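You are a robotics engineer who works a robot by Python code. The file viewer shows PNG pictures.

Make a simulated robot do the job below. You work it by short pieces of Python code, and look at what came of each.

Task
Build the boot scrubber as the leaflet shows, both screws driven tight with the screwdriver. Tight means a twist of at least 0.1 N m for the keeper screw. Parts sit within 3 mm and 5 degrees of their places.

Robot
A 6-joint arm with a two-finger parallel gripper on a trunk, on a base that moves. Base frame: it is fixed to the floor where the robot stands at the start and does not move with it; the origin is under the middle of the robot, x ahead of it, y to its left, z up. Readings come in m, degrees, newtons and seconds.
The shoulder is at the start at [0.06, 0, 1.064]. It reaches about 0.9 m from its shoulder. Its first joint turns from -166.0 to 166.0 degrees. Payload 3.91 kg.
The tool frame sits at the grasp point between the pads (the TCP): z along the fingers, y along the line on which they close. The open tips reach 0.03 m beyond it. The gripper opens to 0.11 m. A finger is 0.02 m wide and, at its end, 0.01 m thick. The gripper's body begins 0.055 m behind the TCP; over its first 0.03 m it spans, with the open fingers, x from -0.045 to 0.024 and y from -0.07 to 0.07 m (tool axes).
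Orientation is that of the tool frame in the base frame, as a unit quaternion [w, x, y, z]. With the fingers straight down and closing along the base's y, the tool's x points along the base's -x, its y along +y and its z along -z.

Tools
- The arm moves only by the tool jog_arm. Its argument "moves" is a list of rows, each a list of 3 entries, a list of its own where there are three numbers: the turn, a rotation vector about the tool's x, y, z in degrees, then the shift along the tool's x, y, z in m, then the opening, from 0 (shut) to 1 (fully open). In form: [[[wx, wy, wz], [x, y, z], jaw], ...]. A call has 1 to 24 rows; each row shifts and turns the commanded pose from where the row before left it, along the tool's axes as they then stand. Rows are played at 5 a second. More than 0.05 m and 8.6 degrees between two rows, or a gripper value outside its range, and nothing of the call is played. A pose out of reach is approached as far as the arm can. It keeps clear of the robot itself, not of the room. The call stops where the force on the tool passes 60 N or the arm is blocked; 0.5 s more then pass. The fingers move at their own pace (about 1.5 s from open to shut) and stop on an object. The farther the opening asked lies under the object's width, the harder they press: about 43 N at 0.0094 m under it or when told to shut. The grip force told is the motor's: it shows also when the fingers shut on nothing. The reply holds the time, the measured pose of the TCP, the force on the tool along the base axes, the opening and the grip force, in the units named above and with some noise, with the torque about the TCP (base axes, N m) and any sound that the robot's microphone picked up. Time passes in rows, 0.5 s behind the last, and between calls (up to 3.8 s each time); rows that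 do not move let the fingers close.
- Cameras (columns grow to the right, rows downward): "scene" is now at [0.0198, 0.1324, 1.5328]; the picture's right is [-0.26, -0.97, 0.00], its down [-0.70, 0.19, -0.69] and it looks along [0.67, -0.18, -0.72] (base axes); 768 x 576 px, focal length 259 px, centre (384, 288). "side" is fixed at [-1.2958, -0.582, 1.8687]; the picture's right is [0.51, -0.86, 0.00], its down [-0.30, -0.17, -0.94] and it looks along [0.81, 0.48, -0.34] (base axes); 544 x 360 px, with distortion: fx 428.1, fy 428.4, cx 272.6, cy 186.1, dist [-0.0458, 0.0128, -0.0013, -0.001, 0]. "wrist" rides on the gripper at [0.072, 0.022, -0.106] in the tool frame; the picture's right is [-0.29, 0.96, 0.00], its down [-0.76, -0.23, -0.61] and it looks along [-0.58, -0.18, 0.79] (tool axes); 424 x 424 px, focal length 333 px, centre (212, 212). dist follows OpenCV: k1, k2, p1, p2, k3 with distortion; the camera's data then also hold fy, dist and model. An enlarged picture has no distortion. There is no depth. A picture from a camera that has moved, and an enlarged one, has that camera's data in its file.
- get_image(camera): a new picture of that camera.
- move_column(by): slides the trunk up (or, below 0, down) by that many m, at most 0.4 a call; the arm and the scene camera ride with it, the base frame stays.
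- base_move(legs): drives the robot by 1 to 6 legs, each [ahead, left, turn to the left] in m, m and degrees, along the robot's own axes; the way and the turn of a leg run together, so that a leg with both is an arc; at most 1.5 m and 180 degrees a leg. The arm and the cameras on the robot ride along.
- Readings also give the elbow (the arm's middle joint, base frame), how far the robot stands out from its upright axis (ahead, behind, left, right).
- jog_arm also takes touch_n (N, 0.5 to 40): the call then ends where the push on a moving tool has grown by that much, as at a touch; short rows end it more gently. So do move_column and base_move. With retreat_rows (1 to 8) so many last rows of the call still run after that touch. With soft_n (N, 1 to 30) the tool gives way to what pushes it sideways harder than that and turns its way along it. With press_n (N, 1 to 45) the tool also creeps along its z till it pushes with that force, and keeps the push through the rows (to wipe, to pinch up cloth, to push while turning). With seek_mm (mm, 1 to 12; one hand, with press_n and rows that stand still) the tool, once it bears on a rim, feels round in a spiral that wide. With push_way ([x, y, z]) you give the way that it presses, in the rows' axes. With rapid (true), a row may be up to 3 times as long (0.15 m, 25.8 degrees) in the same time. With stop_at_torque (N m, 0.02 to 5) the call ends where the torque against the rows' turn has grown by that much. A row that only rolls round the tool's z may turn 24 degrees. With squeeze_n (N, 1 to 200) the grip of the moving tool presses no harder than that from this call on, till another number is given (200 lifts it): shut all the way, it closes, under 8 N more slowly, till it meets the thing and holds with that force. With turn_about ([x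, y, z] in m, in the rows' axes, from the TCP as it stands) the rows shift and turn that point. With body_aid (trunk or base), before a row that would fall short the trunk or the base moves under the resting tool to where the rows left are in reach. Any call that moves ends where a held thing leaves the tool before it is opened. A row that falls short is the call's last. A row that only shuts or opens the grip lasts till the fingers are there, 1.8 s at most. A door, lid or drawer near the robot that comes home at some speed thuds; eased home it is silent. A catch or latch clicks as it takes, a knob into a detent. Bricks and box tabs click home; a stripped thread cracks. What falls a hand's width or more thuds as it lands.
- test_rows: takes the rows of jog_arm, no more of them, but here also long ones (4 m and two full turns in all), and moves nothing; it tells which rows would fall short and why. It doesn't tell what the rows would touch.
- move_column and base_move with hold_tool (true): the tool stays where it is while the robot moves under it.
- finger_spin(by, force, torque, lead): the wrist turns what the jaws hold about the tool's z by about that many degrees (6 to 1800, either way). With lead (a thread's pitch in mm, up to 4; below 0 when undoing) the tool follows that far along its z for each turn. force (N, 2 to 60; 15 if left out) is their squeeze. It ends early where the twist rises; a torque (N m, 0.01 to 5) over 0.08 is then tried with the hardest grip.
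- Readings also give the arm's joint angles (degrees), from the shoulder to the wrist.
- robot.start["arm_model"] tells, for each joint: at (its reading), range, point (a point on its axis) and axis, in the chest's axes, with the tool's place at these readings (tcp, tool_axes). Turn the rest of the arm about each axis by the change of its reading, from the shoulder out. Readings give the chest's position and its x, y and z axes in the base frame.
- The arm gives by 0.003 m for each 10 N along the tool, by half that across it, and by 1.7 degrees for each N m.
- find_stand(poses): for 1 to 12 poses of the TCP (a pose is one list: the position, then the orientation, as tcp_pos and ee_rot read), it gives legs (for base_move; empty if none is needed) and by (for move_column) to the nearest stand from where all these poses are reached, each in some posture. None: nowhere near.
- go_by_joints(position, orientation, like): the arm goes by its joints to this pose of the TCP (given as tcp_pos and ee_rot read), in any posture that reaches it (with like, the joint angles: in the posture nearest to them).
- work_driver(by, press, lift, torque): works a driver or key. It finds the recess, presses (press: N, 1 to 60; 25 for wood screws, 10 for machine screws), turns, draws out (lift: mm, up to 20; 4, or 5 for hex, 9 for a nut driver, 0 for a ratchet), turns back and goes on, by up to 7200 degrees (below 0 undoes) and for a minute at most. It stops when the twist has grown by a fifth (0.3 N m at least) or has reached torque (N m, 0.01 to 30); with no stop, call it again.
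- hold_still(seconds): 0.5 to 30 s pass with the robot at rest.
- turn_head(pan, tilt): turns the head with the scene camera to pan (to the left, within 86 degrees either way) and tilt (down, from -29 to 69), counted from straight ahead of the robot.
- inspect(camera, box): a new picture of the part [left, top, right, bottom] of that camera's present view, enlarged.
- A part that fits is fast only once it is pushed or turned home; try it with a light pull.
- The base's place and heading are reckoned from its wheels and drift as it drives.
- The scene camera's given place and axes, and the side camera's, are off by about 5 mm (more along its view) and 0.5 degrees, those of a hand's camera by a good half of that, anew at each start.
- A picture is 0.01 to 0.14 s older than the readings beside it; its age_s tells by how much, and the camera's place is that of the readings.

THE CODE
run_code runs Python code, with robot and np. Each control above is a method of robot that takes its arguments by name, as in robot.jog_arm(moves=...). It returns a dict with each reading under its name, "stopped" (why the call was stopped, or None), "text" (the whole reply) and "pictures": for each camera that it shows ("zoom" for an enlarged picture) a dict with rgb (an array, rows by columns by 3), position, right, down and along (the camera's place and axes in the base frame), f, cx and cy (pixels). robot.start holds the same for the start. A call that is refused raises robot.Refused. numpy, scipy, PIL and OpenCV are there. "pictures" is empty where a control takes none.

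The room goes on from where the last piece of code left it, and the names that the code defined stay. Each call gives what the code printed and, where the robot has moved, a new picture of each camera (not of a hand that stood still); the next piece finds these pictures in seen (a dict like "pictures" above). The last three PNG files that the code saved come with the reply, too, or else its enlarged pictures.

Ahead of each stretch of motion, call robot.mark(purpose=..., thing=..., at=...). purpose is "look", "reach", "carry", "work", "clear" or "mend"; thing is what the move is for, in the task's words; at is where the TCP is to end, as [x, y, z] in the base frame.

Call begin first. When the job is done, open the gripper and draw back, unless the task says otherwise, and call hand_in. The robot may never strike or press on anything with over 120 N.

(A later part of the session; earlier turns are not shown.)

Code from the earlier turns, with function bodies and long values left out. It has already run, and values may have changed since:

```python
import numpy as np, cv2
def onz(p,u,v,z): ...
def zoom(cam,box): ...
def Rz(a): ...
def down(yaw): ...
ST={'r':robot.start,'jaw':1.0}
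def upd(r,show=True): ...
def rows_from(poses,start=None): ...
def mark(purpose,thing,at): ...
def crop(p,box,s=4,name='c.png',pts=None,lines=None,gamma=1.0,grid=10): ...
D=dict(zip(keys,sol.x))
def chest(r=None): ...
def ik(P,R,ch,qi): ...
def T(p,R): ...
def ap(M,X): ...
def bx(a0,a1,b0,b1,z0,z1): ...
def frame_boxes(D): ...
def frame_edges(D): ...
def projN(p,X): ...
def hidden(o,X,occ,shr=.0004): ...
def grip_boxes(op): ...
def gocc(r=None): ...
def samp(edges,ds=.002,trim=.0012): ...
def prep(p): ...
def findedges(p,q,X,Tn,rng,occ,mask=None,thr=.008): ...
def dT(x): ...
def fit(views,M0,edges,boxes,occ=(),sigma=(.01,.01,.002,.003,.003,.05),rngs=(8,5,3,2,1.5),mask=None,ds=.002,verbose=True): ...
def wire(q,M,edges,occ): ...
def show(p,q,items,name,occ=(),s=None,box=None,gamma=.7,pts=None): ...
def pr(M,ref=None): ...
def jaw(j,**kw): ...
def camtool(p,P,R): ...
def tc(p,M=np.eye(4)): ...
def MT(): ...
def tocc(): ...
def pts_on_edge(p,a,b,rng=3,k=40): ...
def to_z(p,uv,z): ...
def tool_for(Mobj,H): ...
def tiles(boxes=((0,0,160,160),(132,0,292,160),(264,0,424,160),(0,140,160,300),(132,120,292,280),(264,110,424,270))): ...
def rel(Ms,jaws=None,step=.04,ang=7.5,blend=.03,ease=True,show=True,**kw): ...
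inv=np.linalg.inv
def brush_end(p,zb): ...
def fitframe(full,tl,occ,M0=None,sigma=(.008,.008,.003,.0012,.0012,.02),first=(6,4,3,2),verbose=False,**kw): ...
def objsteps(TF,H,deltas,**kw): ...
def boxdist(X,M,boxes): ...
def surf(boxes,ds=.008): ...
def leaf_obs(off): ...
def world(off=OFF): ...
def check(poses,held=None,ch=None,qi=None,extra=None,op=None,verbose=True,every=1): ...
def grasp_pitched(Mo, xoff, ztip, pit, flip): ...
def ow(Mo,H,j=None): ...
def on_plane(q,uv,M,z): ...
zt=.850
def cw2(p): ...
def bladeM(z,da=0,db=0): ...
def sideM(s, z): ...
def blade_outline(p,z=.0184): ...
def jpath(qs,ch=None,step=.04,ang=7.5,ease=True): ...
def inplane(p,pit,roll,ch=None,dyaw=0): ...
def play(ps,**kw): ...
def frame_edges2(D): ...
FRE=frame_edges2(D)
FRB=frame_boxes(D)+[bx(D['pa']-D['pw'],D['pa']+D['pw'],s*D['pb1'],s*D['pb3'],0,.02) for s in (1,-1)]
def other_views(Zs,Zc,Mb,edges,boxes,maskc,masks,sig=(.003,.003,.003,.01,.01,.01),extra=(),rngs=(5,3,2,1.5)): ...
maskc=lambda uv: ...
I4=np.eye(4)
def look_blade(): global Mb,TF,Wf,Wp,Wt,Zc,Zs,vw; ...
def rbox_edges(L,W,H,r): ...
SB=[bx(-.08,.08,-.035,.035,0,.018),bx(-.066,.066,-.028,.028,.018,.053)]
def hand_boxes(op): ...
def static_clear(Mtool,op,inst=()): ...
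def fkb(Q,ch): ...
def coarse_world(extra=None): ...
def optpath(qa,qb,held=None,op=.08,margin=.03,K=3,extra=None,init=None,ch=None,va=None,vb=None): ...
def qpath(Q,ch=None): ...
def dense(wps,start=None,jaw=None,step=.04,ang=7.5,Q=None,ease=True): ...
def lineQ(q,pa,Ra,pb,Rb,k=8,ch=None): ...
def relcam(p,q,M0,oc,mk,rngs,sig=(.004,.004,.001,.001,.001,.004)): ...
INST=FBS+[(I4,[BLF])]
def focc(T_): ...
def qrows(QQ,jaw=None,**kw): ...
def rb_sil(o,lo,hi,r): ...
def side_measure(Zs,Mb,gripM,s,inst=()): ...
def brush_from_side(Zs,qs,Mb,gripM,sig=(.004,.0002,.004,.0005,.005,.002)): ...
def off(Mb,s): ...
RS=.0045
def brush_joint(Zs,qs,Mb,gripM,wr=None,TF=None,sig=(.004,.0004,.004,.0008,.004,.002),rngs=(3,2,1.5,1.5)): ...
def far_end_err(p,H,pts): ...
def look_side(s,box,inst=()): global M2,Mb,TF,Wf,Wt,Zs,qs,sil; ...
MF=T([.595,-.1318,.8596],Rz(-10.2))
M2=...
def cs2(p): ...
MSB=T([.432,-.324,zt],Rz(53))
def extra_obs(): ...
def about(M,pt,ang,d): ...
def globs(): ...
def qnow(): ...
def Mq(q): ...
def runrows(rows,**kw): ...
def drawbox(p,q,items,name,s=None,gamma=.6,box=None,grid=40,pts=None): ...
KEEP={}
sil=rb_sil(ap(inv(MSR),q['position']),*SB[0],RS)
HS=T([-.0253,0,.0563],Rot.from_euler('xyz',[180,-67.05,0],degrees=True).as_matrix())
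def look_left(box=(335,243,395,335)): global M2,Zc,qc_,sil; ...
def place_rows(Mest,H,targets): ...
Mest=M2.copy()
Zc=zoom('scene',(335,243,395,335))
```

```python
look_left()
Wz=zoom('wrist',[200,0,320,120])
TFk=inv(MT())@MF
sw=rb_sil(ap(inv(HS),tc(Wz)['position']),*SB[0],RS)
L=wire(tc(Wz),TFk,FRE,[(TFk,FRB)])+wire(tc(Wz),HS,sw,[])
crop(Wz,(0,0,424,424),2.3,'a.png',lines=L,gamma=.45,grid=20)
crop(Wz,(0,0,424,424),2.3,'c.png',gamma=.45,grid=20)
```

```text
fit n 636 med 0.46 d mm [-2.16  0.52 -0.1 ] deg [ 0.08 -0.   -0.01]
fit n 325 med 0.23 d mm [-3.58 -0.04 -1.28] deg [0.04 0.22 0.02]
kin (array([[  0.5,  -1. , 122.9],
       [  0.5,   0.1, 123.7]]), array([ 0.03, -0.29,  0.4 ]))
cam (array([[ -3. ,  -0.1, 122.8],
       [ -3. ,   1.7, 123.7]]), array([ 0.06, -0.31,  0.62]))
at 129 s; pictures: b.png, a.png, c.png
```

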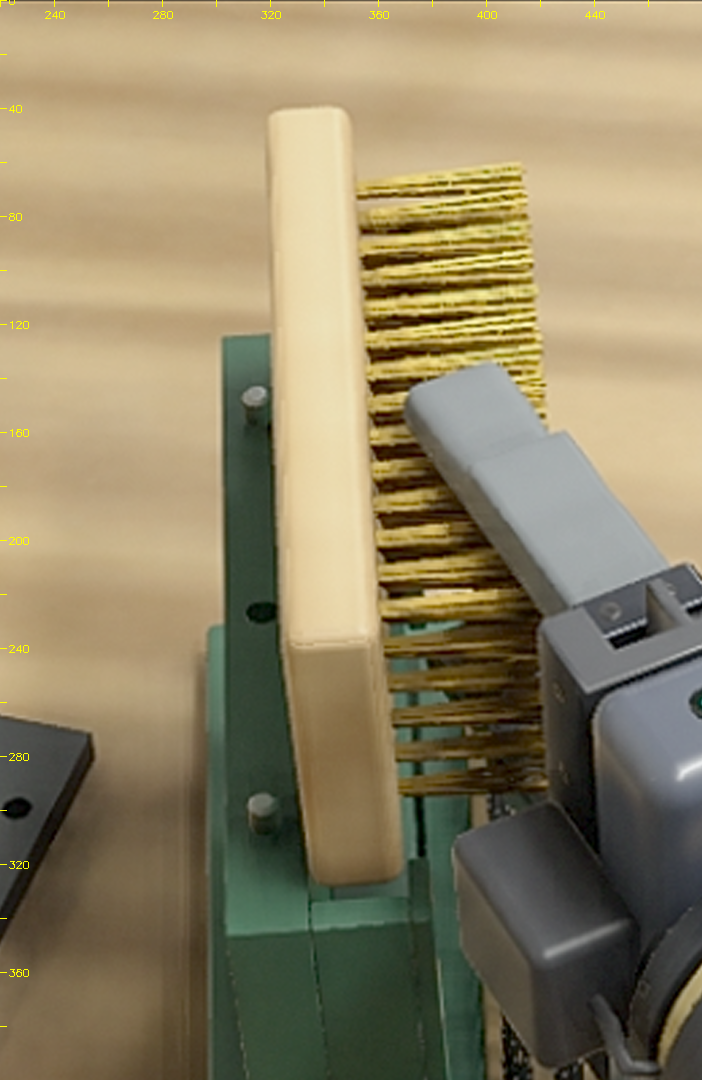

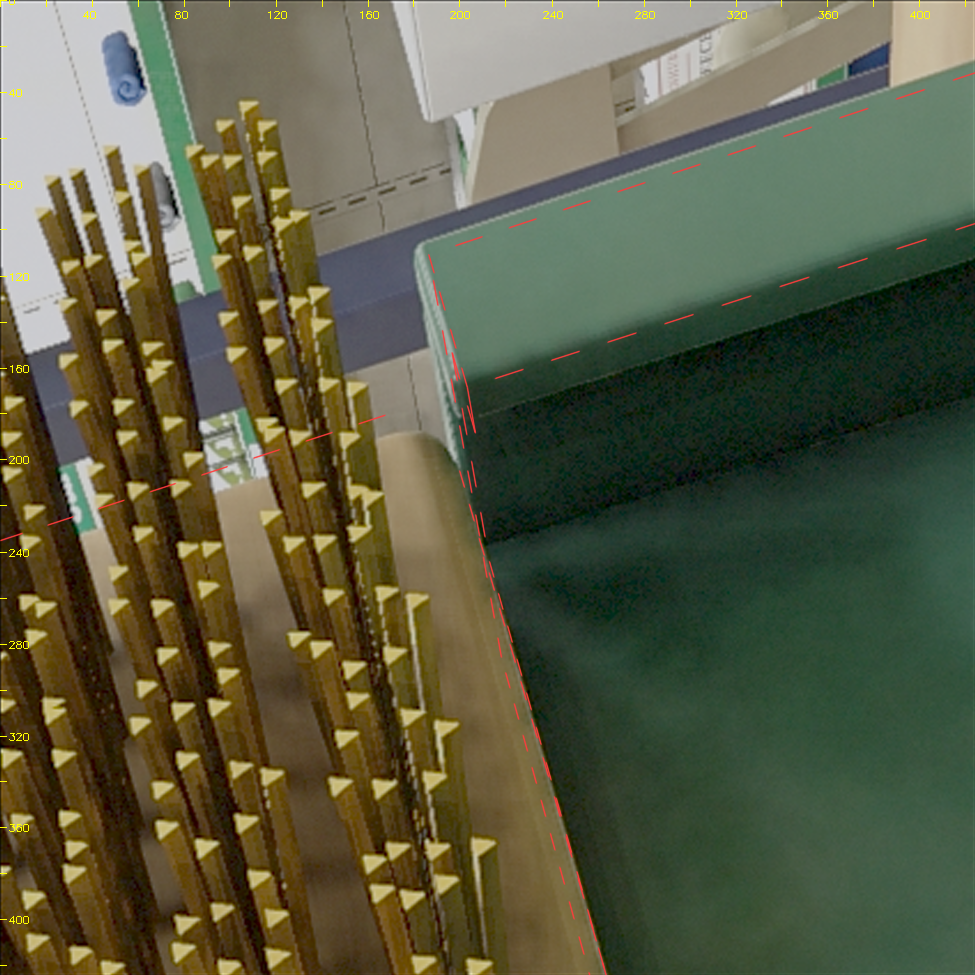

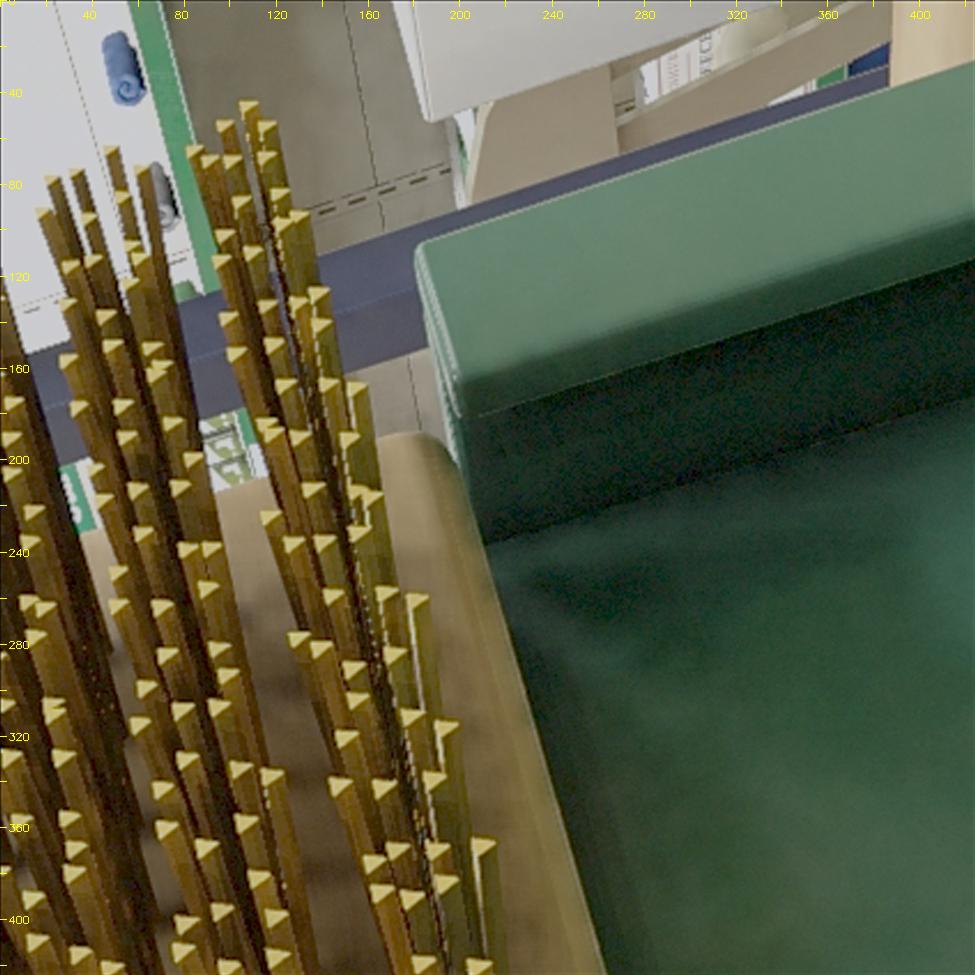

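```python
Mest=M2.copy(); Mest[:3,3]+=[.0012,0,-.001]
print(off(Mest,1))
r=upd(robot.jog_arm(moves=place_rows(Mest,HS,[sideM(1,z) for z in (.1232,.123,.1215,.120,.118,.115,.110,.103)]),touch_n=5))
print(off(inv(MF)@MT()@HS,1))
look_left()
```

```text
(array([[ -1.8,  -0.1, 121.8],
       [ -1.8,   1.7, 122.7]]), array([ 0.06, -0.31,  0.62]))
t 131.1 tcp [0.5664, -0.0642, 0.9982] rpy [-89.6  -0.2 102.5] F [0.2, 0.2, -1.6] T [-0.02, 0.08, 0.04] open 0.0557 grip 43.2 stopped None
   J [3.4, 63.4, 0.0, 102.4, -16.7, -76.0, -85.7] base [-0.0586, -0.0805, -0.4] chest z 1.1437
   > joints allow a turn about the tool's z of: [250.0, -80.0]
(array([[  1.7,  -1.3, 103.9],
       [  1.7,  -2. , 102.6]]), array([-0.02,  0.47, -0.23]))
fit n 618 med 0.45 d mm [-2.12  0.49 -0.07] deg [ 0.06 -0.    0.02]
fit n 299 med 0.21 d mm [-2.85 -0.14 -1.62] deg [ 0.05  0.1  -0.02]
kin (array([[  1.7,  -1.3, 103.9],
       [  1.7,  -2. , 102.6]]), array([-0.02,  0.47, -0.23]))
cam (array([[ -1.1,   0.2, 103.8],
       [ -1.1,  -0.2, 102.4]]), array([ 0.03,  0.49, -0.14]))
at 131 s; pictures: scene, wrist, side, a.png, b.png
```

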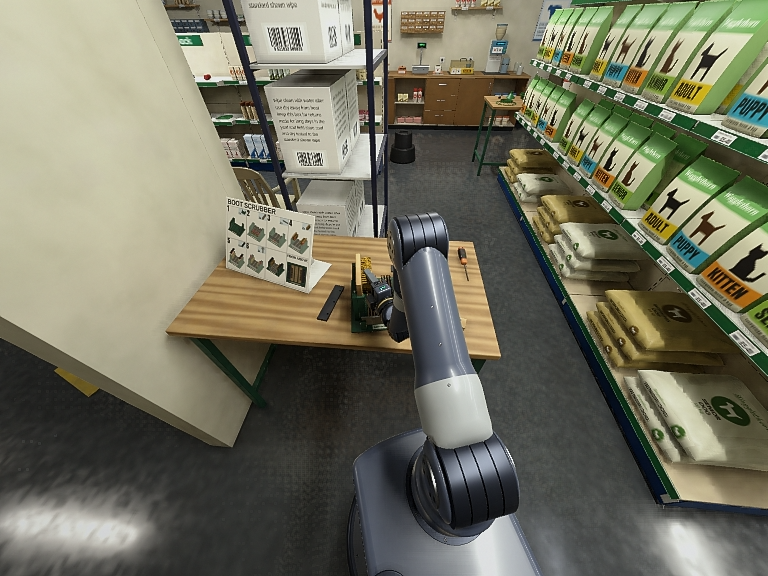

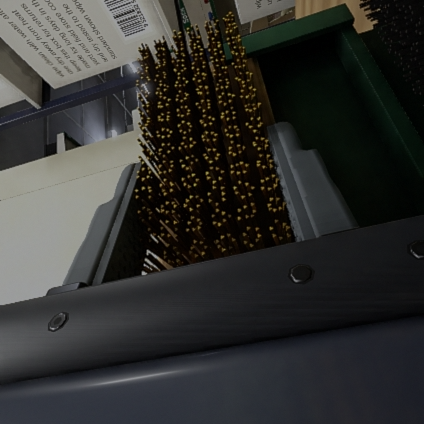

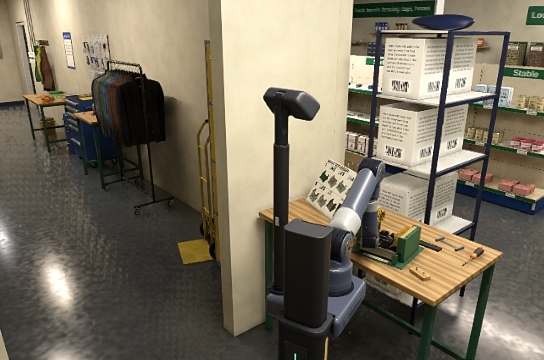

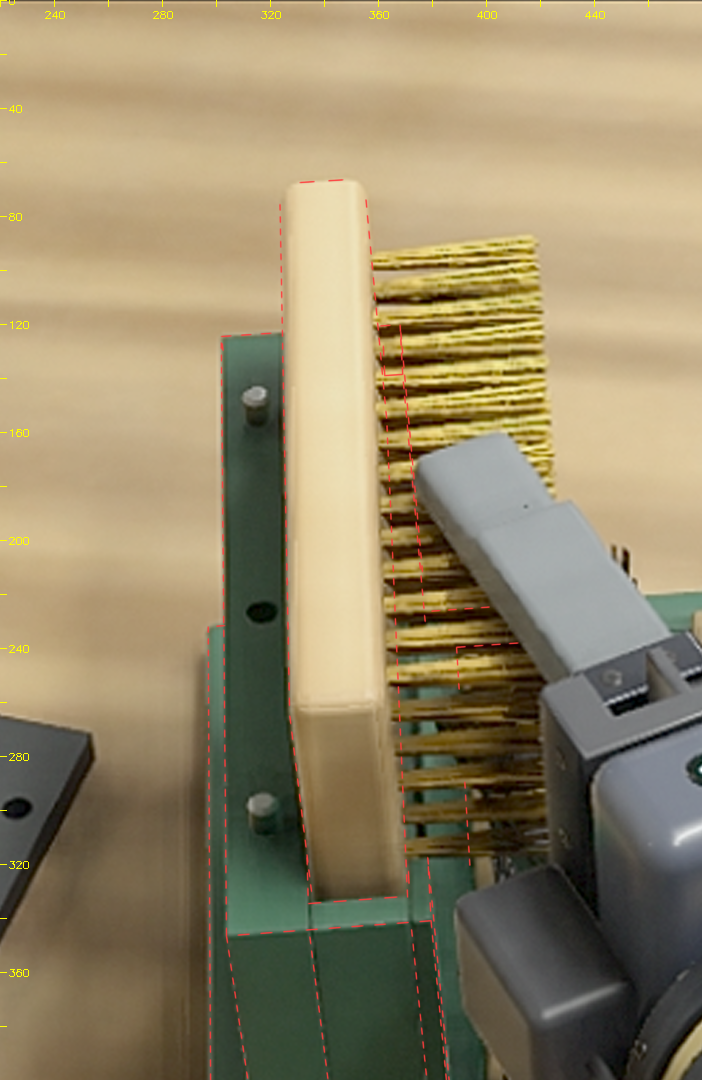

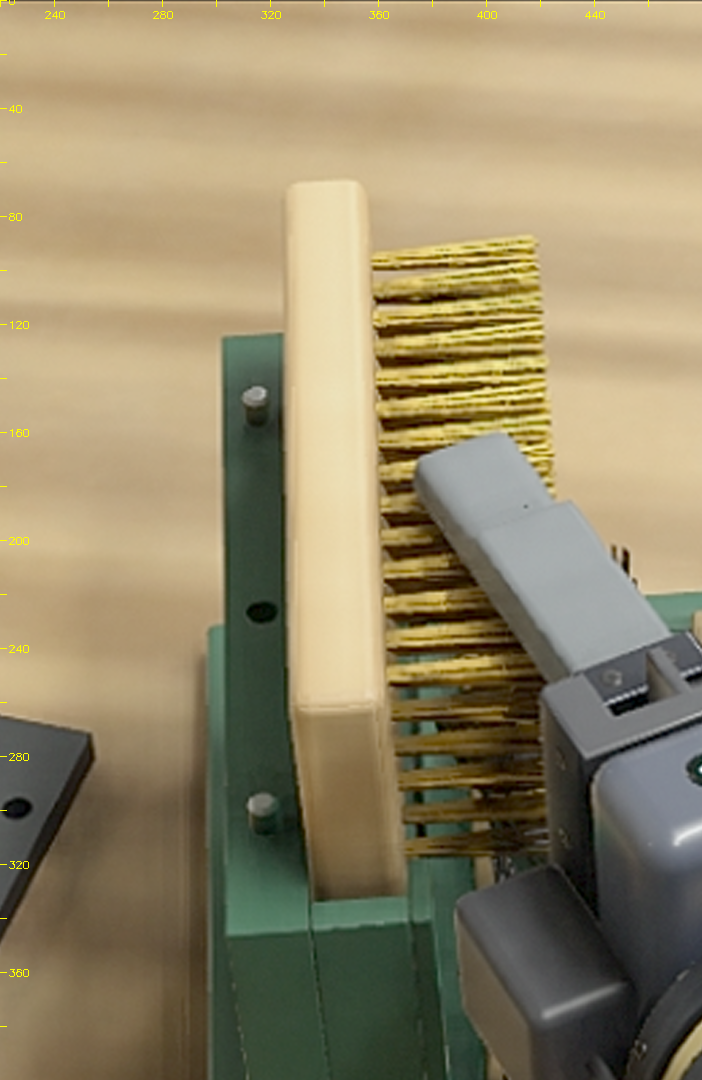

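```python
Mt0=T([0,0,-.019],np.eye(3))@MT(); piv=ap(Mt0,[0,0,-.075])
Ms=[Mt0,about(Mt0,piv,-9,[0,-.0035,0]),about(Mt0,piv,-18,[0,-.006,0.003]),about(Mt0,piv,-19,[0,-.006,.02]),about(Mt0,piv,-19,[0,-.003,.06]),about(Mt0,piv,-15,[0,.005,.10])]
ex={k:v for k,v in extra_obs().items() if k!='sideR'}; ex['inL']=(MF@sideM(1,.051),SB)
for M in Ms:
    print(ap(inv(MF)@M,[-.01,.055,.03]).round(4)); Q=check([(M[:3,3],M[:3,:3],1.)],extra=ex)
TF=inv(MT())@MF
r=objsteps(TF,HS,[[0,0,-.005],[0,0,-.010],[0,0,-.015],[0,0,-.019]],touch_n=5)
print(off(inv(MF)@MT()@HS,1))
```

```text
[-0.0168  0.0823  0.0644]
rows 1 ik err max 0.0 J min [  4.  67.   0. 101. -17. -78. -86.] max [  4.  67.   0. 101. -17. -78. -86.] end [  4.  67.   0. 101. -17. -78. -86.] maxstep 0
   {('hand', 'frame'): (0.0076, 0), ('hand', 'floorbr'): (0.0065, 0), ('hand', 'blade'): (0.0058, 0), ('hand', 'inR'): (0.0205, 0), ('hand', 'inL'): (-0.0067, 0), ('wrist', 'frame'): (0.0465, 0), ('wrist', 'floorbr'): (0.0455, 0), ('wrist', 'blade'): (0.0204, 0), ('wrist', 'inL'): (0.046, 0)}
[-0.0101  0.0637  0.0644]
rows 1 ik err max 0.0 J min [  1.  67.   0. 102.  -5. -78. -89.] max [  1.  67.   0. 102.  -5. -78. -89.] end [  1.  67.   0. 102.  -5. -78. -89.] maxstep 0
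   {('hand', 'frame'): (0.018, 0), ('hand', 'floorbr'): (0.0065, 0), ('hand', 'blade'): (0.0057, 0), ('hand', 'inR'): (0.0276, 0), ('hand', 'inL'): (-0.0065, 0), ('wrist', 'frame'): (0.0456, 0), ('wrist', 'floorbr'): (0.0467, 0), ('wrist', 'blade'): (0.0213, 0), ('wrist', 'inL'): (0.0467, 0)}
[-0.0059  0.0452  0.0674]
rows 1 ik err max 0.0 J min [ -2.  66.   0. 102.   7. -78. -91.] max [ -2.  66.   0. 102.   7. -78. -91.] end [ -2.  66.   0. 102.   7. -78. -91.] maxstep 0
   {('hand', 'frame'): (0.0152, 0), ('hand', 'floorbr'): (0.0095, 0), ('hand', 'blade'): (0.0088, 0), ('hand', 'inR'): (0.0423, 0), ('hand', 'inL'): (0.01, 0), ('wrist', 'frame'): (0.0433, 0), ('wrist', 'floorbr'): (0.0499, 0), ('wrist', 'blade'): (0.0245, 0), ('wrist', 'inL'): (0.0464, 0)}
[-0.0056  0.0434  0.0844]
rows 1 ik err max 0.0 J min [ -2.  63.   0. 103.   9. -76. -92.] max [ -2.  63.   0. 103.   9. -76. -92.] end [ -2.  63.   0. 103.   9. -76. -92.] maxstep 0
   {('hand', 'frame'): (0.0151, 0), ('hand', 'floorbr'): (0.0265, 0), ('hand', 'blade'): (0.0204, 0), ('hand', 'inR'): (0.0443, 0), ('hand', 'inL'): (0.0118, 0), ('wrist', 'frame'): (0.0446, 0), ('wrist', 'blade'): (0.0401, 0), ('wrist', 'inL'): (0.0494, 0)}
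[-0.0056  0.0464  0.1244]
rows 1 ik err max 0.0 J min [ -3.  56.   0. 105.   9. -72. -93.] max [ -3.  56.   0. 105.   9. -72. -93.] end [ -3.  56.   0. 105.   9. -72. -93.] maxstep 0
   {('hand', 'frame'): (0.033, 0), ('hand', 'inR'): (0.0467, 0), ('hand', 'inL'): (0.0088, 0)}
[-0.007   0.0616  0.1644]
rows 1 ik err max 0.0 J min [ -3.  50.   0. 107.   5. -66. -92.] max [ -3.  50.   0. 107.   5. -66. -92.] end [ -3.  50.   0. 107.   5. -66. -92.] maxstep 0
   {('hand', 'frame'): (0.0413, 0), ('hand', 'inL'): (0.0346, 0)}
t 132.3 tcp [0.5658, -0.0636, 0.9792] rpy [-89.7  -0.2 102.6] F [0.8, 1.0, -0.9] T [0.01, 0.07, 0.12] open 0.0557 grip 42.7 stopped None
   J [3.5, 66.6, 0.0, 101.0, -16.8, -77.7, -86.2] base [-0.0586, -0.0805, -0.4] chest z 1.1437
   > joints allow a turn about the tool's z of: [250.0, -80.0]
(array([[ 1. , -0.9, 84.8],
       [ 1. , -1.2, 83.8]]), array([ 0.01,  0.36, -0.12]))
at 132 s; pictures: scene, wrist, side
```

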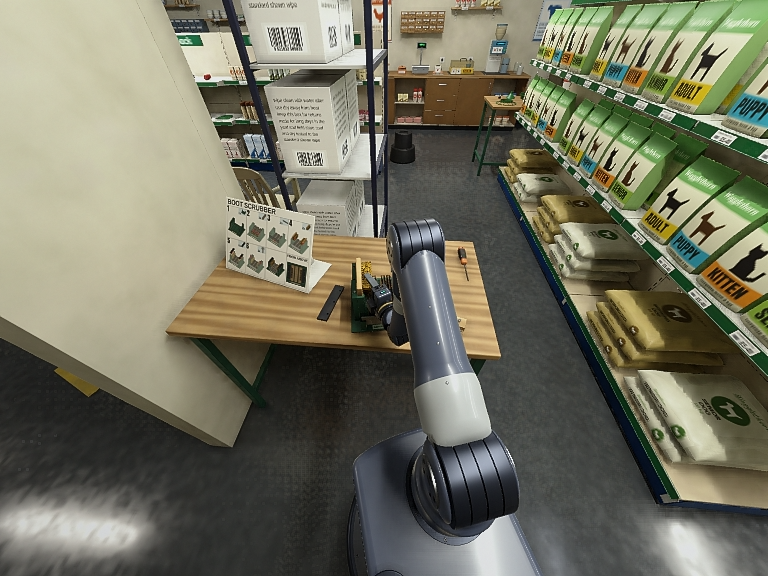

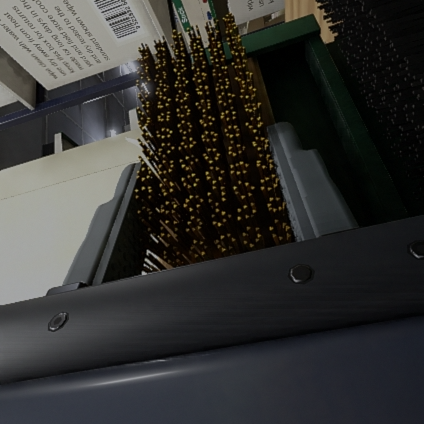

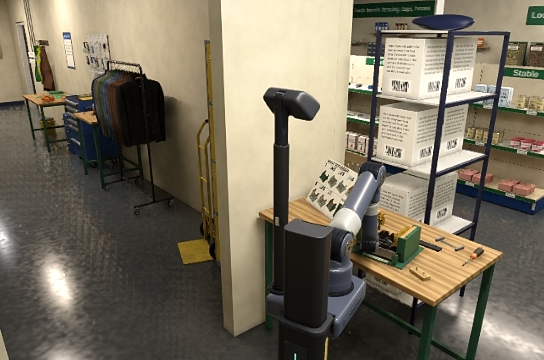

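```python
Mt0=MT(); piv=ap(Mt0,[0,0,-.075])
mark('clear','side brush',about(Mt0,piv,-18,[0,-.006,0.003])[:3,3].round(3).tolist())
st=(Mt0[:3,3],Mt0[:3,:3])
pp=[(Mt0[:3,3],Mt0[:3,:3],j) for j in (.6,.7,.8,.9,1.,1.)]+[(M[:3,3],M[:3,:3],1.) for M in [about(Mt0,piv,-4,[0,-.0015,-.001]),about(Mt0,piv,-9,[0,-.0035,-.001]),about(Mt0,piv,-14,[0,-.005,0.]),about(Mt0,piv,-18,[0,-.006,0.003])]]
r=upd(robot.jog_arm(moves=rows_from(pp,st),touch_n=6)); ST['jaw']=1.
Zc=zoom('scene',(335,250,395,335))
```

```text
t 136.2 tcp [0.5678, -0.0946, 0.9828] rpy [-89.8   0.   84.4] F [0.0, -0.8, -0.6] T [0.01, -0.02, 0.0] open 0.1096 grip 0.0 stopped None
   J [-2.0, 66.0, 0.0, 101.9, 7.4, -77.7, -91.5] base [-0.0586, -0.0806, -0.4] chest z 1.1437
   > joints allow a turn about the tool's z of: [260.0, -80.0]
at 136 s; pictures: scene, wrist, side, 428_zoom.png
```

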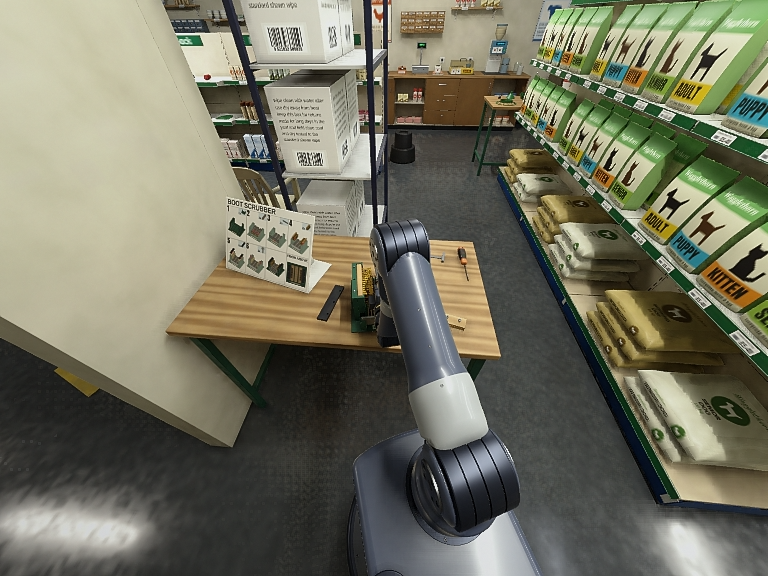

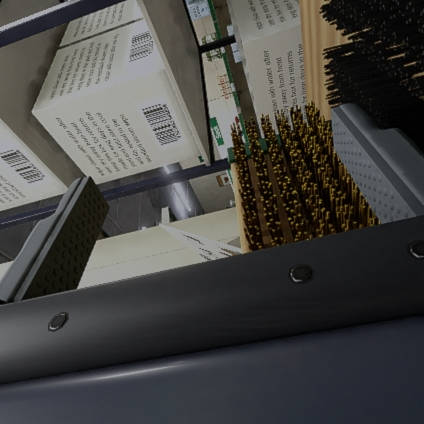

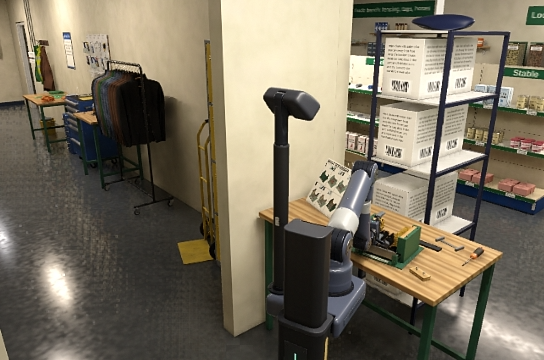

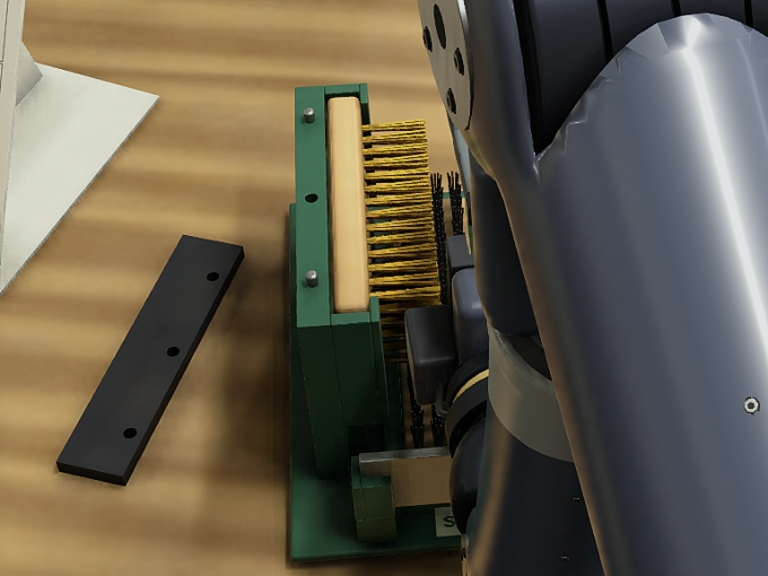

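```python
INST.append((sideM(1,.051),SB)); ST['fextra']=[bx(-.07,.07,-.09,-.053,.05,.122),bx(-.07,.07,.053,.09,.05,.122)]
crop(KEEP['KL'],(0,0,768,576),1.4,'a.png',gamma=.55,grid=40)
crop(KEEP['KR'],(0,0,768,576),1.4,'b.png',gamma=.55,grid=40)
KEEP['SD2']=zoom('scene',[435,240,495,285])
crop(KEEP['SD2'],(0,0,768,576),1.4,'c.png',gamma=.7,grid=40)
```

```text
at 136 s; pictures: a.png, b.png, c.png
```

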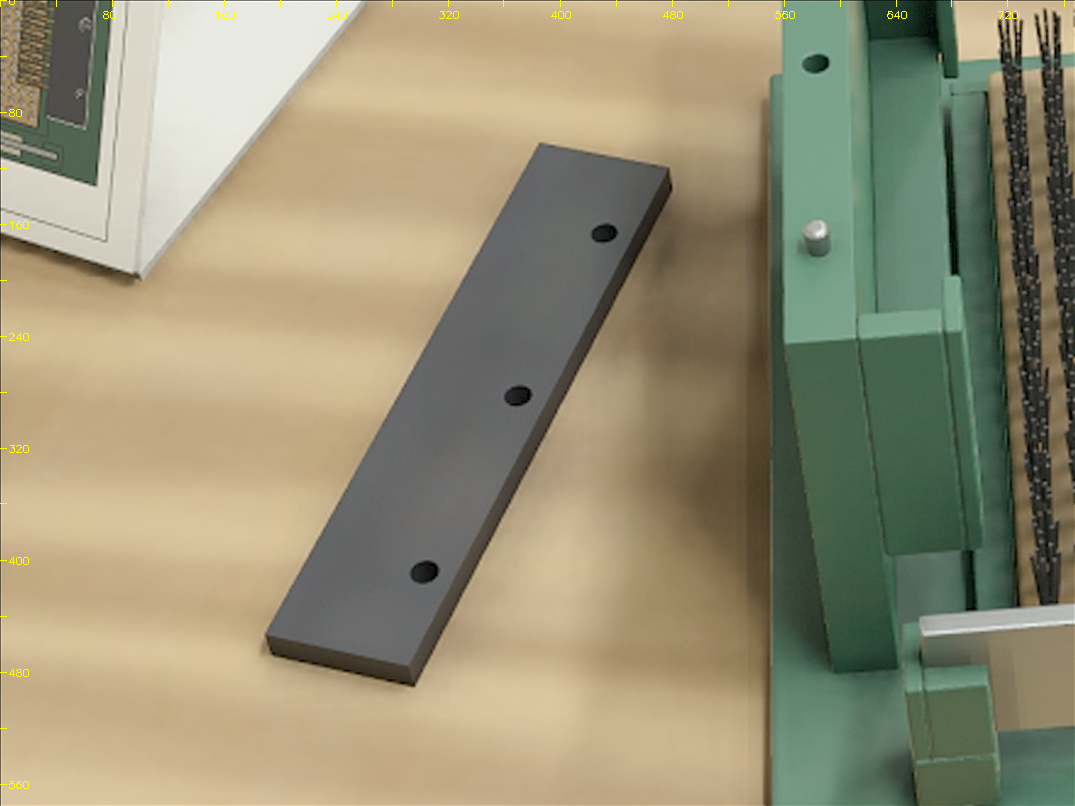

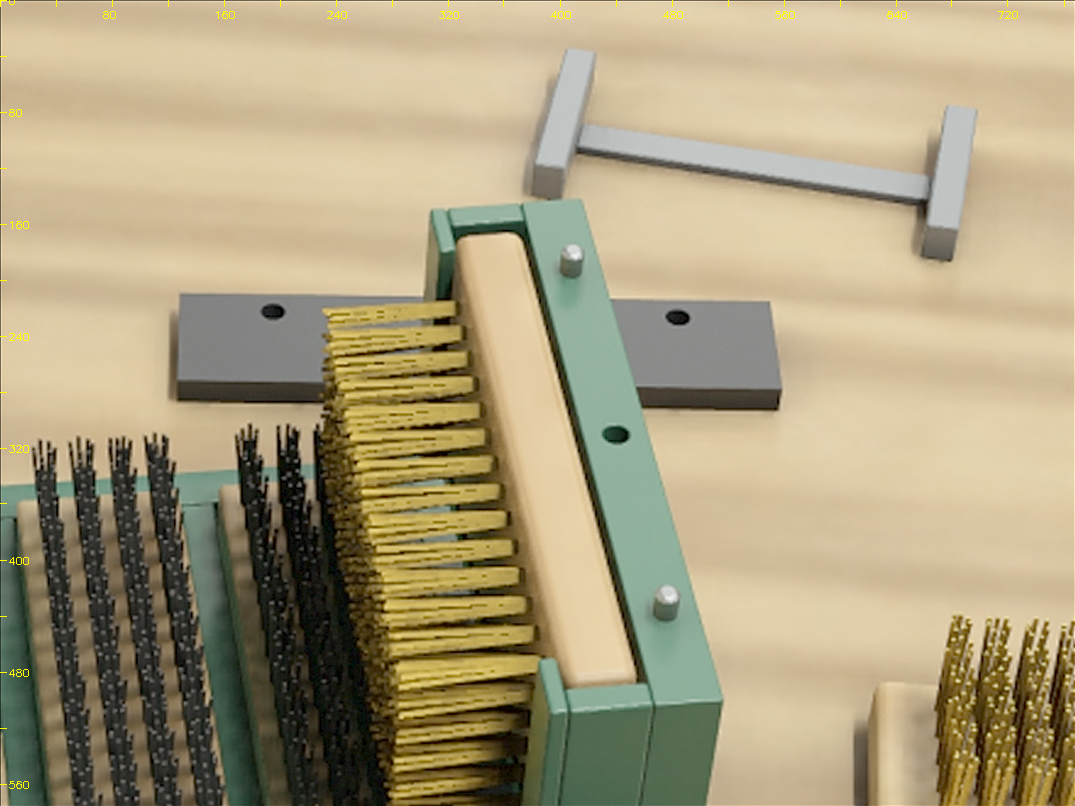

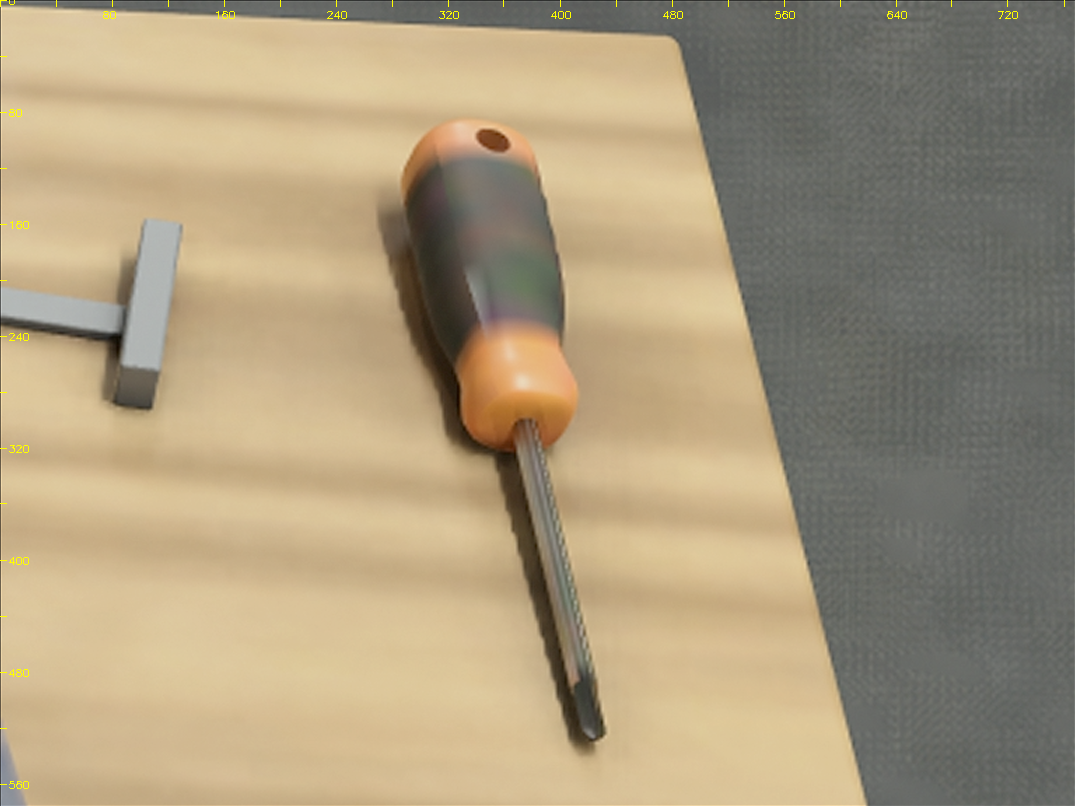

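```python
q=cs2(KEEP['KL'])
top=[(386,102),(477,119),(293,476),(190,453)]; holes=[(431.5,166.5),(370,282.5),(303.5,408.5)]
for th in (.007,.008):
    P=np.array([onz(q,*uv,zt+th) for uv in top]); Hh=np.array([onz(q,*uv,zt+th) for uv in holes])
    print(P.round(4),[round(np.linalg.norm(P[i]-P[i-1]),4) for i in range(4)],Hh.round(4),np.linalg.norm(Hh[0]-Hh[2]))
    print('bottom',projN(q,np.array([P[2]-[0,0,th],P[3]-[0,0,th]]))[0])
P=np.array([onz(q,*uv,zt+.008) for uv in top]); Hh=np.array([onz(q,*uv,zt+.008) for uv in holes])
ax_=(Hh[0]-Hh[2]); yawL=np.degrees(np.arctan2(ax_[1],ax_[0])); MKL=T([*P.mean(0)[:2],zt],Rz(yawL)); print(pr(MKL),ap(inv(MKL),Hh).round(4),ap(inv(MKL),P).round(4))
print('hole dia',np.linalg.norm(onz(q,360,282.5,zt+.008)-onz(q,380,282.5,zt+.008)))
q=cs2(KEEP['KR'])
P=np.array([onz(q,*uv,zt+.008) for uv in [(128,209),(549,215),(558,278),(127,272)]]); Hh=np.array([onz(q,*uv,zt+.008) for uv in [(195,222.5),(484,226.5)]])
ax_=Hh[0]-Hh[1]; MKR=T([*P.mean(0)[:2],zt],Rz(np.degrees(np.arctan2(ax_[1],ax_[0])))); print(pr(MKR),ap(inv(MKR),Hh).round(4),ap(inv(MKR),P).round(4))
q=cs2(KEEP['SD2'])
for z in (.003,.0165): print('tip',onz(q,426,528,zt+z),'collar',onz(q,376,303,zt+.0165),'rear',onz(q,334,110,zt+.0165))
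print('dia',np.linalg.norm(onz(q,297,180,zt+.0165)-onz(q,398,180,zt+.0165)))
```

```text
[[0.7327 0.0509 0.857 ]
 [0.7137 0.0183 0.857 ]
 [0.5616 0.107  0.857 ]
 [0.5813 0.1403 0.857 ]] [np.float64(0.1758), np.float64(0.0378), np.float64(0.1761), np.float64(0.0387)] [[0.6935 0.0391 0.857 ]
 [0.6418 0.0696 0.857 ]
 [0.59   0.1    0.857 ]] 0.1201170770242172
bottom [[296.492  488.1217]
 [194.0177 465.1514]]
[[0.7317 0.0509 0.858 ]
 [0.7127 0.0183 0.858 ]
 [0.5608 0.107  0.858 ]
 [0.5805 0.1402 0.858 ]] [np.float64(0.1756), np.float64(0.0377), np.float64(0.1759), np.float64(0.0387)] [[0.6925 0.0391 0.858 ]
 [0.6409 0.0695 0.858 ]
 [0.5892 0.1    0.858 ]] 0.1199575127750195
bottom [[296.993  489.861 ]
 [194.5942 466.895 ]]
(array([646.4,  79.1, 850. ]), array([  0.  ,   0.  , -30.51])) [[ 0.0601 -0.0111  0.008 ]
 [ 0.0002 -0.011   0.008 ]
 [-0.0599 -0.0111  0.008 ]] [[ 0.0877  0.019   0.008 ]
 [ 0.088  -0.0187  0.008 ]
 [-0.0879 -0.0195  0.008 ]
 [-0.0878  0.0192  0.008 ]]
hole dia 0.007337979264778996
(array([ 741. , -278.4,  850. ]), array([ 0.  ,  0.  , 72.67])) [[ 0.0598 -0.0115  0.008 ]
 [-0.0601 -0.0115  0.008 ]] [[ 0.0878 -0.0195  0.008 ]
 [-0.0877 -0.0193  0.008 ]
 [-0.0878  0.0193  0.008 ]
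 [ 0.0876  0.0195  0.008 ]]
tip [ 0.6051 -0.4806  0.853 ] collar [ 0.696  -0.5069  0.8665] rear [ 0.7959 -0.5423  0.8665]
tip [ 0.5937 -0.4711  0.8665] collar [ 0.696  -0.5069  0.8665] rear [ 0.7959 -0.5423  0.8665]
dia 0.03549210313432499
at 136 s; pictures: none, as the robot has not moved
```

```python
KT=.0075; KB=[bx(-.088,.088,-.01925,.01925,0,KT)]; KHY=-.0113
def keepM(s,z=0.): return T([0,s*(.1168+KHY),D['H']+z],Rz(180 if s>0 else 0))
print(D)
ch0=chest(); b0=np.array(ST['r']['robot x, y, heading'])
def chest_at(x,y,h,dz=0):
    Bo=T([b0[0],b0[1],0],Rz(b0[2])); Bn=T([x,y,dz],Rz(h)); M=Bn@inv(Bo)@T(*ch0); return M[:3,3],M[:3,:3]
def NT(n_,t_,z): return np.array([.938*n_+.347*t_,-.347*n_+.938*t_,z])
def horiz(az): # tool z horizontal toward azimuth az, tool x up
    z=np.array([np.cos(np.radians(az)),np.sin(np.radians(az)),0]); x=np.array([0,0,1.]); return np.array([x,np.cross(z,x),z]).T
TP={'KL':(ap(MKL,[0,0,.031]),down(-30.5)),'KR':(ap(MKR,[0,0,.031]),down(-107.3)),'wR':(ap(MF@keepM(-1),[0,0,.031]),down(-10.2)),'wL':(ap(MF@keepM(1),[0,0,.031]),down(-10.2)),
 's1':(np.array([.445,-.307,.905]),down(-37)),'s2':(np.array([.4185,-.342,.905]),down(-37)),'sd':(np.array([.735,-.521,.875]),down(-19.4)),
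 'dR':(ap(MF,[0,-.1168,.31]),down(-10.2)),'dL':(ap(MF,[0,.1168,.31]),down(-10.2)),'side':(NT(.6,-.27,.8675),horiz(69.7)),'side2':(NT(.46,-.27,.8675),horiz(45))}
for st_ in [(.2,-.05,-20),(.23,-.05,-20),(.25,-.04,-20),(.23,-.055,-35),(.2,-.07,-30)]:
    c_h=chest_at(*st_); print(st_,'n',round(.938*st_[0]-.347*st_[1],3),'leg',round(np.hypot(st_[0]-.326,st_[1]+.387),3))
    for k,(p_,R_) in TP.items():
        best=min([ik(p_,R_,c_h,np.array(qi,float)) for qi in ([0,30,0,90,0,60,0],[40,80,0,40,-100,-90,-120],[40,80,0,40,80,90,60])[(1 if 'side' in k else 0):(3 if 'side' in k else 1)]],key=lambda x:x[1])
        print('   ',k,best[0].round(0),round(best[1],1))
```

```text
{'cx': np.float64(0.5923525533681646), 'cy': np.float64(-0.12773421209987576), 'yaw': np.float64(-10.225606174389162), 'z0': np.float64(0.8615688403490581), 'Bw': np.float64(0.1397808211820221), 'Bf': np.float64(-0.13448868306426742), 'Bb': np.float64(0.12344648958669928), 'Wo': np.float64(0.12471455376229933), 'Wi': np.float64(0.10896023801532073), 'Wl': np.float64(0.0878132371075006), 'H': np.float64(0.12225114467763114), 'Ci': np.float64(0.08943969233534367), 'Li': np.float64(0.08555824400470041), 'El': np.float64(0.08105891120891598), 'Ll': np.float64(0.07123396015735435), 'Hc': np.float64(0.044935093380287776), 'An': -0.10075, 'Af': 0.10075, 'd1': np.float64(0.023379901417498218), 'd2': np.float64(0.032910253398577546), 'd3': np.float64(0.0793656390344483), 'd4': np.float64(0.08852966435015491), 'hr': np.float64(0.008882339401466233), 'pa': np.float64(-0.12041219676181387), 'ps': np.float64(0.0037888679534763656), 'pw': np.float64(0.009644699977185948), 'pb1': np.float64(0.0862205239861285), 'pb2': np.float64(0.10083020666844758), 'pb3': np.float64(0.10490140536200736), 'ph': np.float64(0.047619775106311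), 'pp': np.float64(0.059959993048341965), 'hb': np.float64(0.11690660783614), 'hp': np.float64(0.0067762437968365286)}
(0.2, -0.05, -20) n 0.205 leg 0.36
    KL [-41.  53.   0.  96.  -0.  31.  52.] 0.0
    KR [ 3. 62.  0. 72. -0. 46. 84.] 0.0
    wR [  7.  28.   0. 107.  -0.  44. -17.] 0.0
    wL [-27.  28.   0. 107.  -0.  45.  17.] 0.0
    s1 [ 31.  41.   0. 119.   0.  19. -14.] 0.0
    s2 [ 39.  42.   0. 117.   0.  21. -22.] 0.0
    sd [ 23.  81.   0.  30.  -0.  69. -24.] 0.0
    dR [  9.  13.   0.  95.  -0.  72. -18.] 0.0
    dL [-29.  13.   0.  94.  -0.  72.  19.] 0.0
    side [ 57.  92.   0.  46.  43. 115.  27.] 36.9
    side2 [ 77.  89.   0.  64.  41. 111.  17.] 0.0
(0.23, -0.05, -20) n 0.233 leg 0.35
    KL [-43.  51.   0. 102.  -0.  28.  53.] 0.0
    KR [ 4. 59.  0. 79. -0. 42. 83.] 0.0
    wR [  9.  25.   0. 112.  -0.  43. -19.] 0.0
    wL [-28.  25.   0. 112.  -0.  42.  18.] 0.0
    s1 [ 36.  40.   0. 122.   0.  17. -19.] 0.0
    s2 [ 44.  41.   0. 119.   0.  19. -27.] 0.0
    sd [ 25.  77.   0.  40.   0.  64. -25.] 0.0
    dR [ 11.   9.   0.  99.  -0.  72. -21.] 0.0
    dL [-30.   9.   0.  99.  -0.  72.  20.] 0.0
    side [ 60.  91.   0.  48.  40. 115.  25.] 38.0
    side2 [  81.   89.    0.   63. -142. -113. -164.] 0.0
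(0.25, -0.04, -20) n 0.248 leg 0.355
    KL [-43.  49.   0. 106.  -0.  25.  53.] 0.0
    KR [ 6. 58.  0. 82. -0. 40. 81.] 0.0
    wR [ 12.  24.   0. 114.  -0.  42. -22.] 0.0
    wL [-26.  23.   0. 116.  -0.  41.  17.] 0.0
    s1 [ 40.  40.   0. 123.   0.  17. -23.] 0.0
    s2 [ 48.  41.   0. 119.   0.  19. -31.] 0.0
    sd [ 27.  76.   0.  42.   0.  62. -27.] 0.0
    dR [ 14.   7.   0. 101.  -0.  72. -24.] 0.0
    dL [-28.   5.   0. 103.  -0.  72.  19.] 0.0
    side [ 62.  91.   0.  48.  38. 115.  24.] 43.4
    side2 [ 83.  90.   0.  60.  36. 115.  17.] 0.6
(0.23, -0.055, -35) n 0.235 leg 0.346
    KL [-60.  52.   0.  99.  -0.  30.  55.] 0.0
    KR [-13.  59.   0.  79.  -0.  42.  85.] 0.0
    wR [ -9.  25.   0. 112.  -0.  42. -15.] 0.0
    wL [-46.  26.   0. 110.  -0.  43.  21.] 0.0
    s1 [ 17.  40.   0. 124.  -0.  16. -15.] 0.0
    s2 [ 26.  41.   0. 122.   0.  18. -24.] 0.0
    sd [  8.  75.   0.  42.  -0.  62. -24.] 0.0
    dR [ -7.   9.   0.  99.  -0.  72. -17.] 0.0
    dL [-47.  10.   0.  98.  -0.  72.  23.] 0.0
    side [ 44.  91.   0.  50.  40. 115.  24.] 29.6
    side2 [  65.   88.    0.   68. -143. -110. -166.] 0.0
(0.2, -0.07, -30) n 0.212 leg 0.341
    KL [-55.  54.   0.  93.  -0.  33.  55.] 0.0
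    KR [-10.  61.   0.  74.  -0.  45.  88.] 0.0
    wR [ -8.  27.   0. 109.  -0.  44. -12.] 0.0
    wL [-42.  29.   0. 105.  -0.  45.  22.] 0.0
    s1 [ 16.  40.   0. 123.  -0.  17.  -9.] 0.0
    s2 [ 25.  41.   0. 121.   0.  18. -18.] 0.0
    sd [ 11.  78.   0.  37.  -0.  65. -21.] 0.0
    dR [ -6.  12.   0.  96.  -0.  72. -14.] 0.0
    dL [-43.  15.   0.  93.  -0.  73.  23.] 0.0
    side [ 46.  91.   0.  50.  43. 115.  25.] 24.2
    side2 [  67.   87.    0.   71. -140. -107. -166.] 0.0
at 136 s; pictures: none, as the robot has not moved
```

```python
STAND=(.215,-.057,-20); chN=chest_at(*STAND)
qH=ik(ap(MKL,[0,0,.17]),down(-30.5),chN,np.array([-42,40,0,99,0,40,52.]))[0]; print(qH.round(0),pr(Mq(qH)))
qn=qnow(); Mn=Mq(qn)
M4=T(MF[:3,:3]@[0,.002,.055],np.eye(3))@Mn; M5=T(MF[:3,:3]@[-.01,.008,.095],np.eye(3))@Mn
Qa=lineQ(qn,Mn[:3,3],Mn[:3,:3],M4[:3,3],M4[:3,:3],4); Qb=lineQ(Qa[-1],M4[:3,3],M4[:3,:3],M5[:3,3],M5[:3,:3],3)
Qm=optpath(Qb[-1],qH,op=.1,margin=.05,va=np.array([-.3,0,.95]))
QQ=np.vstack([Qa,Qb[1:],Qm[1:]])
pp,rows=qrows(QQ,jaw=(1.,.6,.3,.8))
def extra_obs():
    return {'floorbr':(MF,[bx(-.1,.1,-.079,.079,0,.042)]),'screws':(MSB,[bx(-.046,.046,-.02,.02,0,.032)]),'blade':(MF,[bx(-.122,-.119,-.1,.1,0,.0585)]),
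     'inR':(MF@sideM(-1,.051),SB),'inL':(MF@sideM(1,.051),SB)}
Q=check(pp,extra=extra_obs())
for i in range(0,len(pp),2): print(Q[i].round(0),pp[i][0].round(3))
```

```text
[-43.  33.   0.  98.  -0.  50.  54.] (array([ 302.2,  192.3, 1020. ]), array([180. ,   0. , 169.1]))
cost 2.8 {'leaf': 0.281, 'rack': 0.532, 'table': 0.162, 'wall': 0.551, 'frame': 0.03, 'self': 0.12}
rows 23 ik err max 0.0 J min [-43.  24.   0.  98.  -5. -76. -93.] max [ -2.  63.   0. 115.  10.  50.  54.] end [-43.  33.   0.  98.  -0.  50.  54.] maxstep 10.0
   {('hand', 'frame'): (0.0151, 0), ('hand', 'floorbr'): (0.0299, 0), ('hand', 'blade'): (0.0216, 0), ('hand', 'inR'): (0.0435, 0), ('hand', 'inL'): (0.0079, 1), ('wrist', 'frame'): (0.0458, 0), ('wrist', 'blade'): (0.0433, 0)}
[ -2.  63.   0. 103.   8. -76. -92.   0.] [ 0.566 -0.093  1.003]
[ -4.  49.   0. 109.  10. -68. -93.   0.] [ 0.557 -0.084  1.078]
[ -3.  39.   0. 112.   9. -52. -82.   0.] [ 0.544 -0.082  1.099]
[ -3.  32.   0. 114.   7. -37. -70.   0.] [ 0.524 -0.071  1.108]
[ -5.  27.   0. 115.   5. -23. -56.   0.] [ 0.503 -0.051  1.102]
[ -8.  25.   0. 114.   1. -11. -41.   0.] [ 0.482 -0.023  1.085]
[-12.  24.   0. 113.  -3.   2. -24.   0.] [0.457 0.01  1.066]
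[-18.  25.   0. 111.  -5.  14.  -7.   0.] [0.427 0.048 1.053]
[-25.  25.   0. 108.  -5.  25.  12.   0.] [0.393 0.088 1.042]
[-33.  28.   0. 104.  -4.  36.  29.   0.] [0.358 0.131 1.033]
[-40.  31.   0.  99.  -1.  46.  47.   0.] [0.32  0.175 1.023]
[-43.  33.   0.  98.  -0.  50.  54.   0.] [0.302 0.192 1.02 ]
at 136 s; pictures: none, as the robot has not moved
```

```python
mark('reach','keeper',ap(MKL,[0,0,.0315]).round(3).tolist())
r=runrows(rows)
```

```text
t 142.0 tcp [0.3035, 0.1903, 1.0177] rpy [ -0.3  -0.3 -10.9] F [0.0, -0.2, 0.0] T [-0.05, 0.02, 0.01] open 0.0655 grip 0.0 stopped None
   J [-42.7, 33.0, 0.0, 97.8, -0.4, 49.2, 53.5] base [-0.0586, -0.0805, -0.4] chest z 1.1432
   > joints allow a turn about the tool's z of: [120.0, -220.0]
at 142 s; pictures: scene, wrist, side
```

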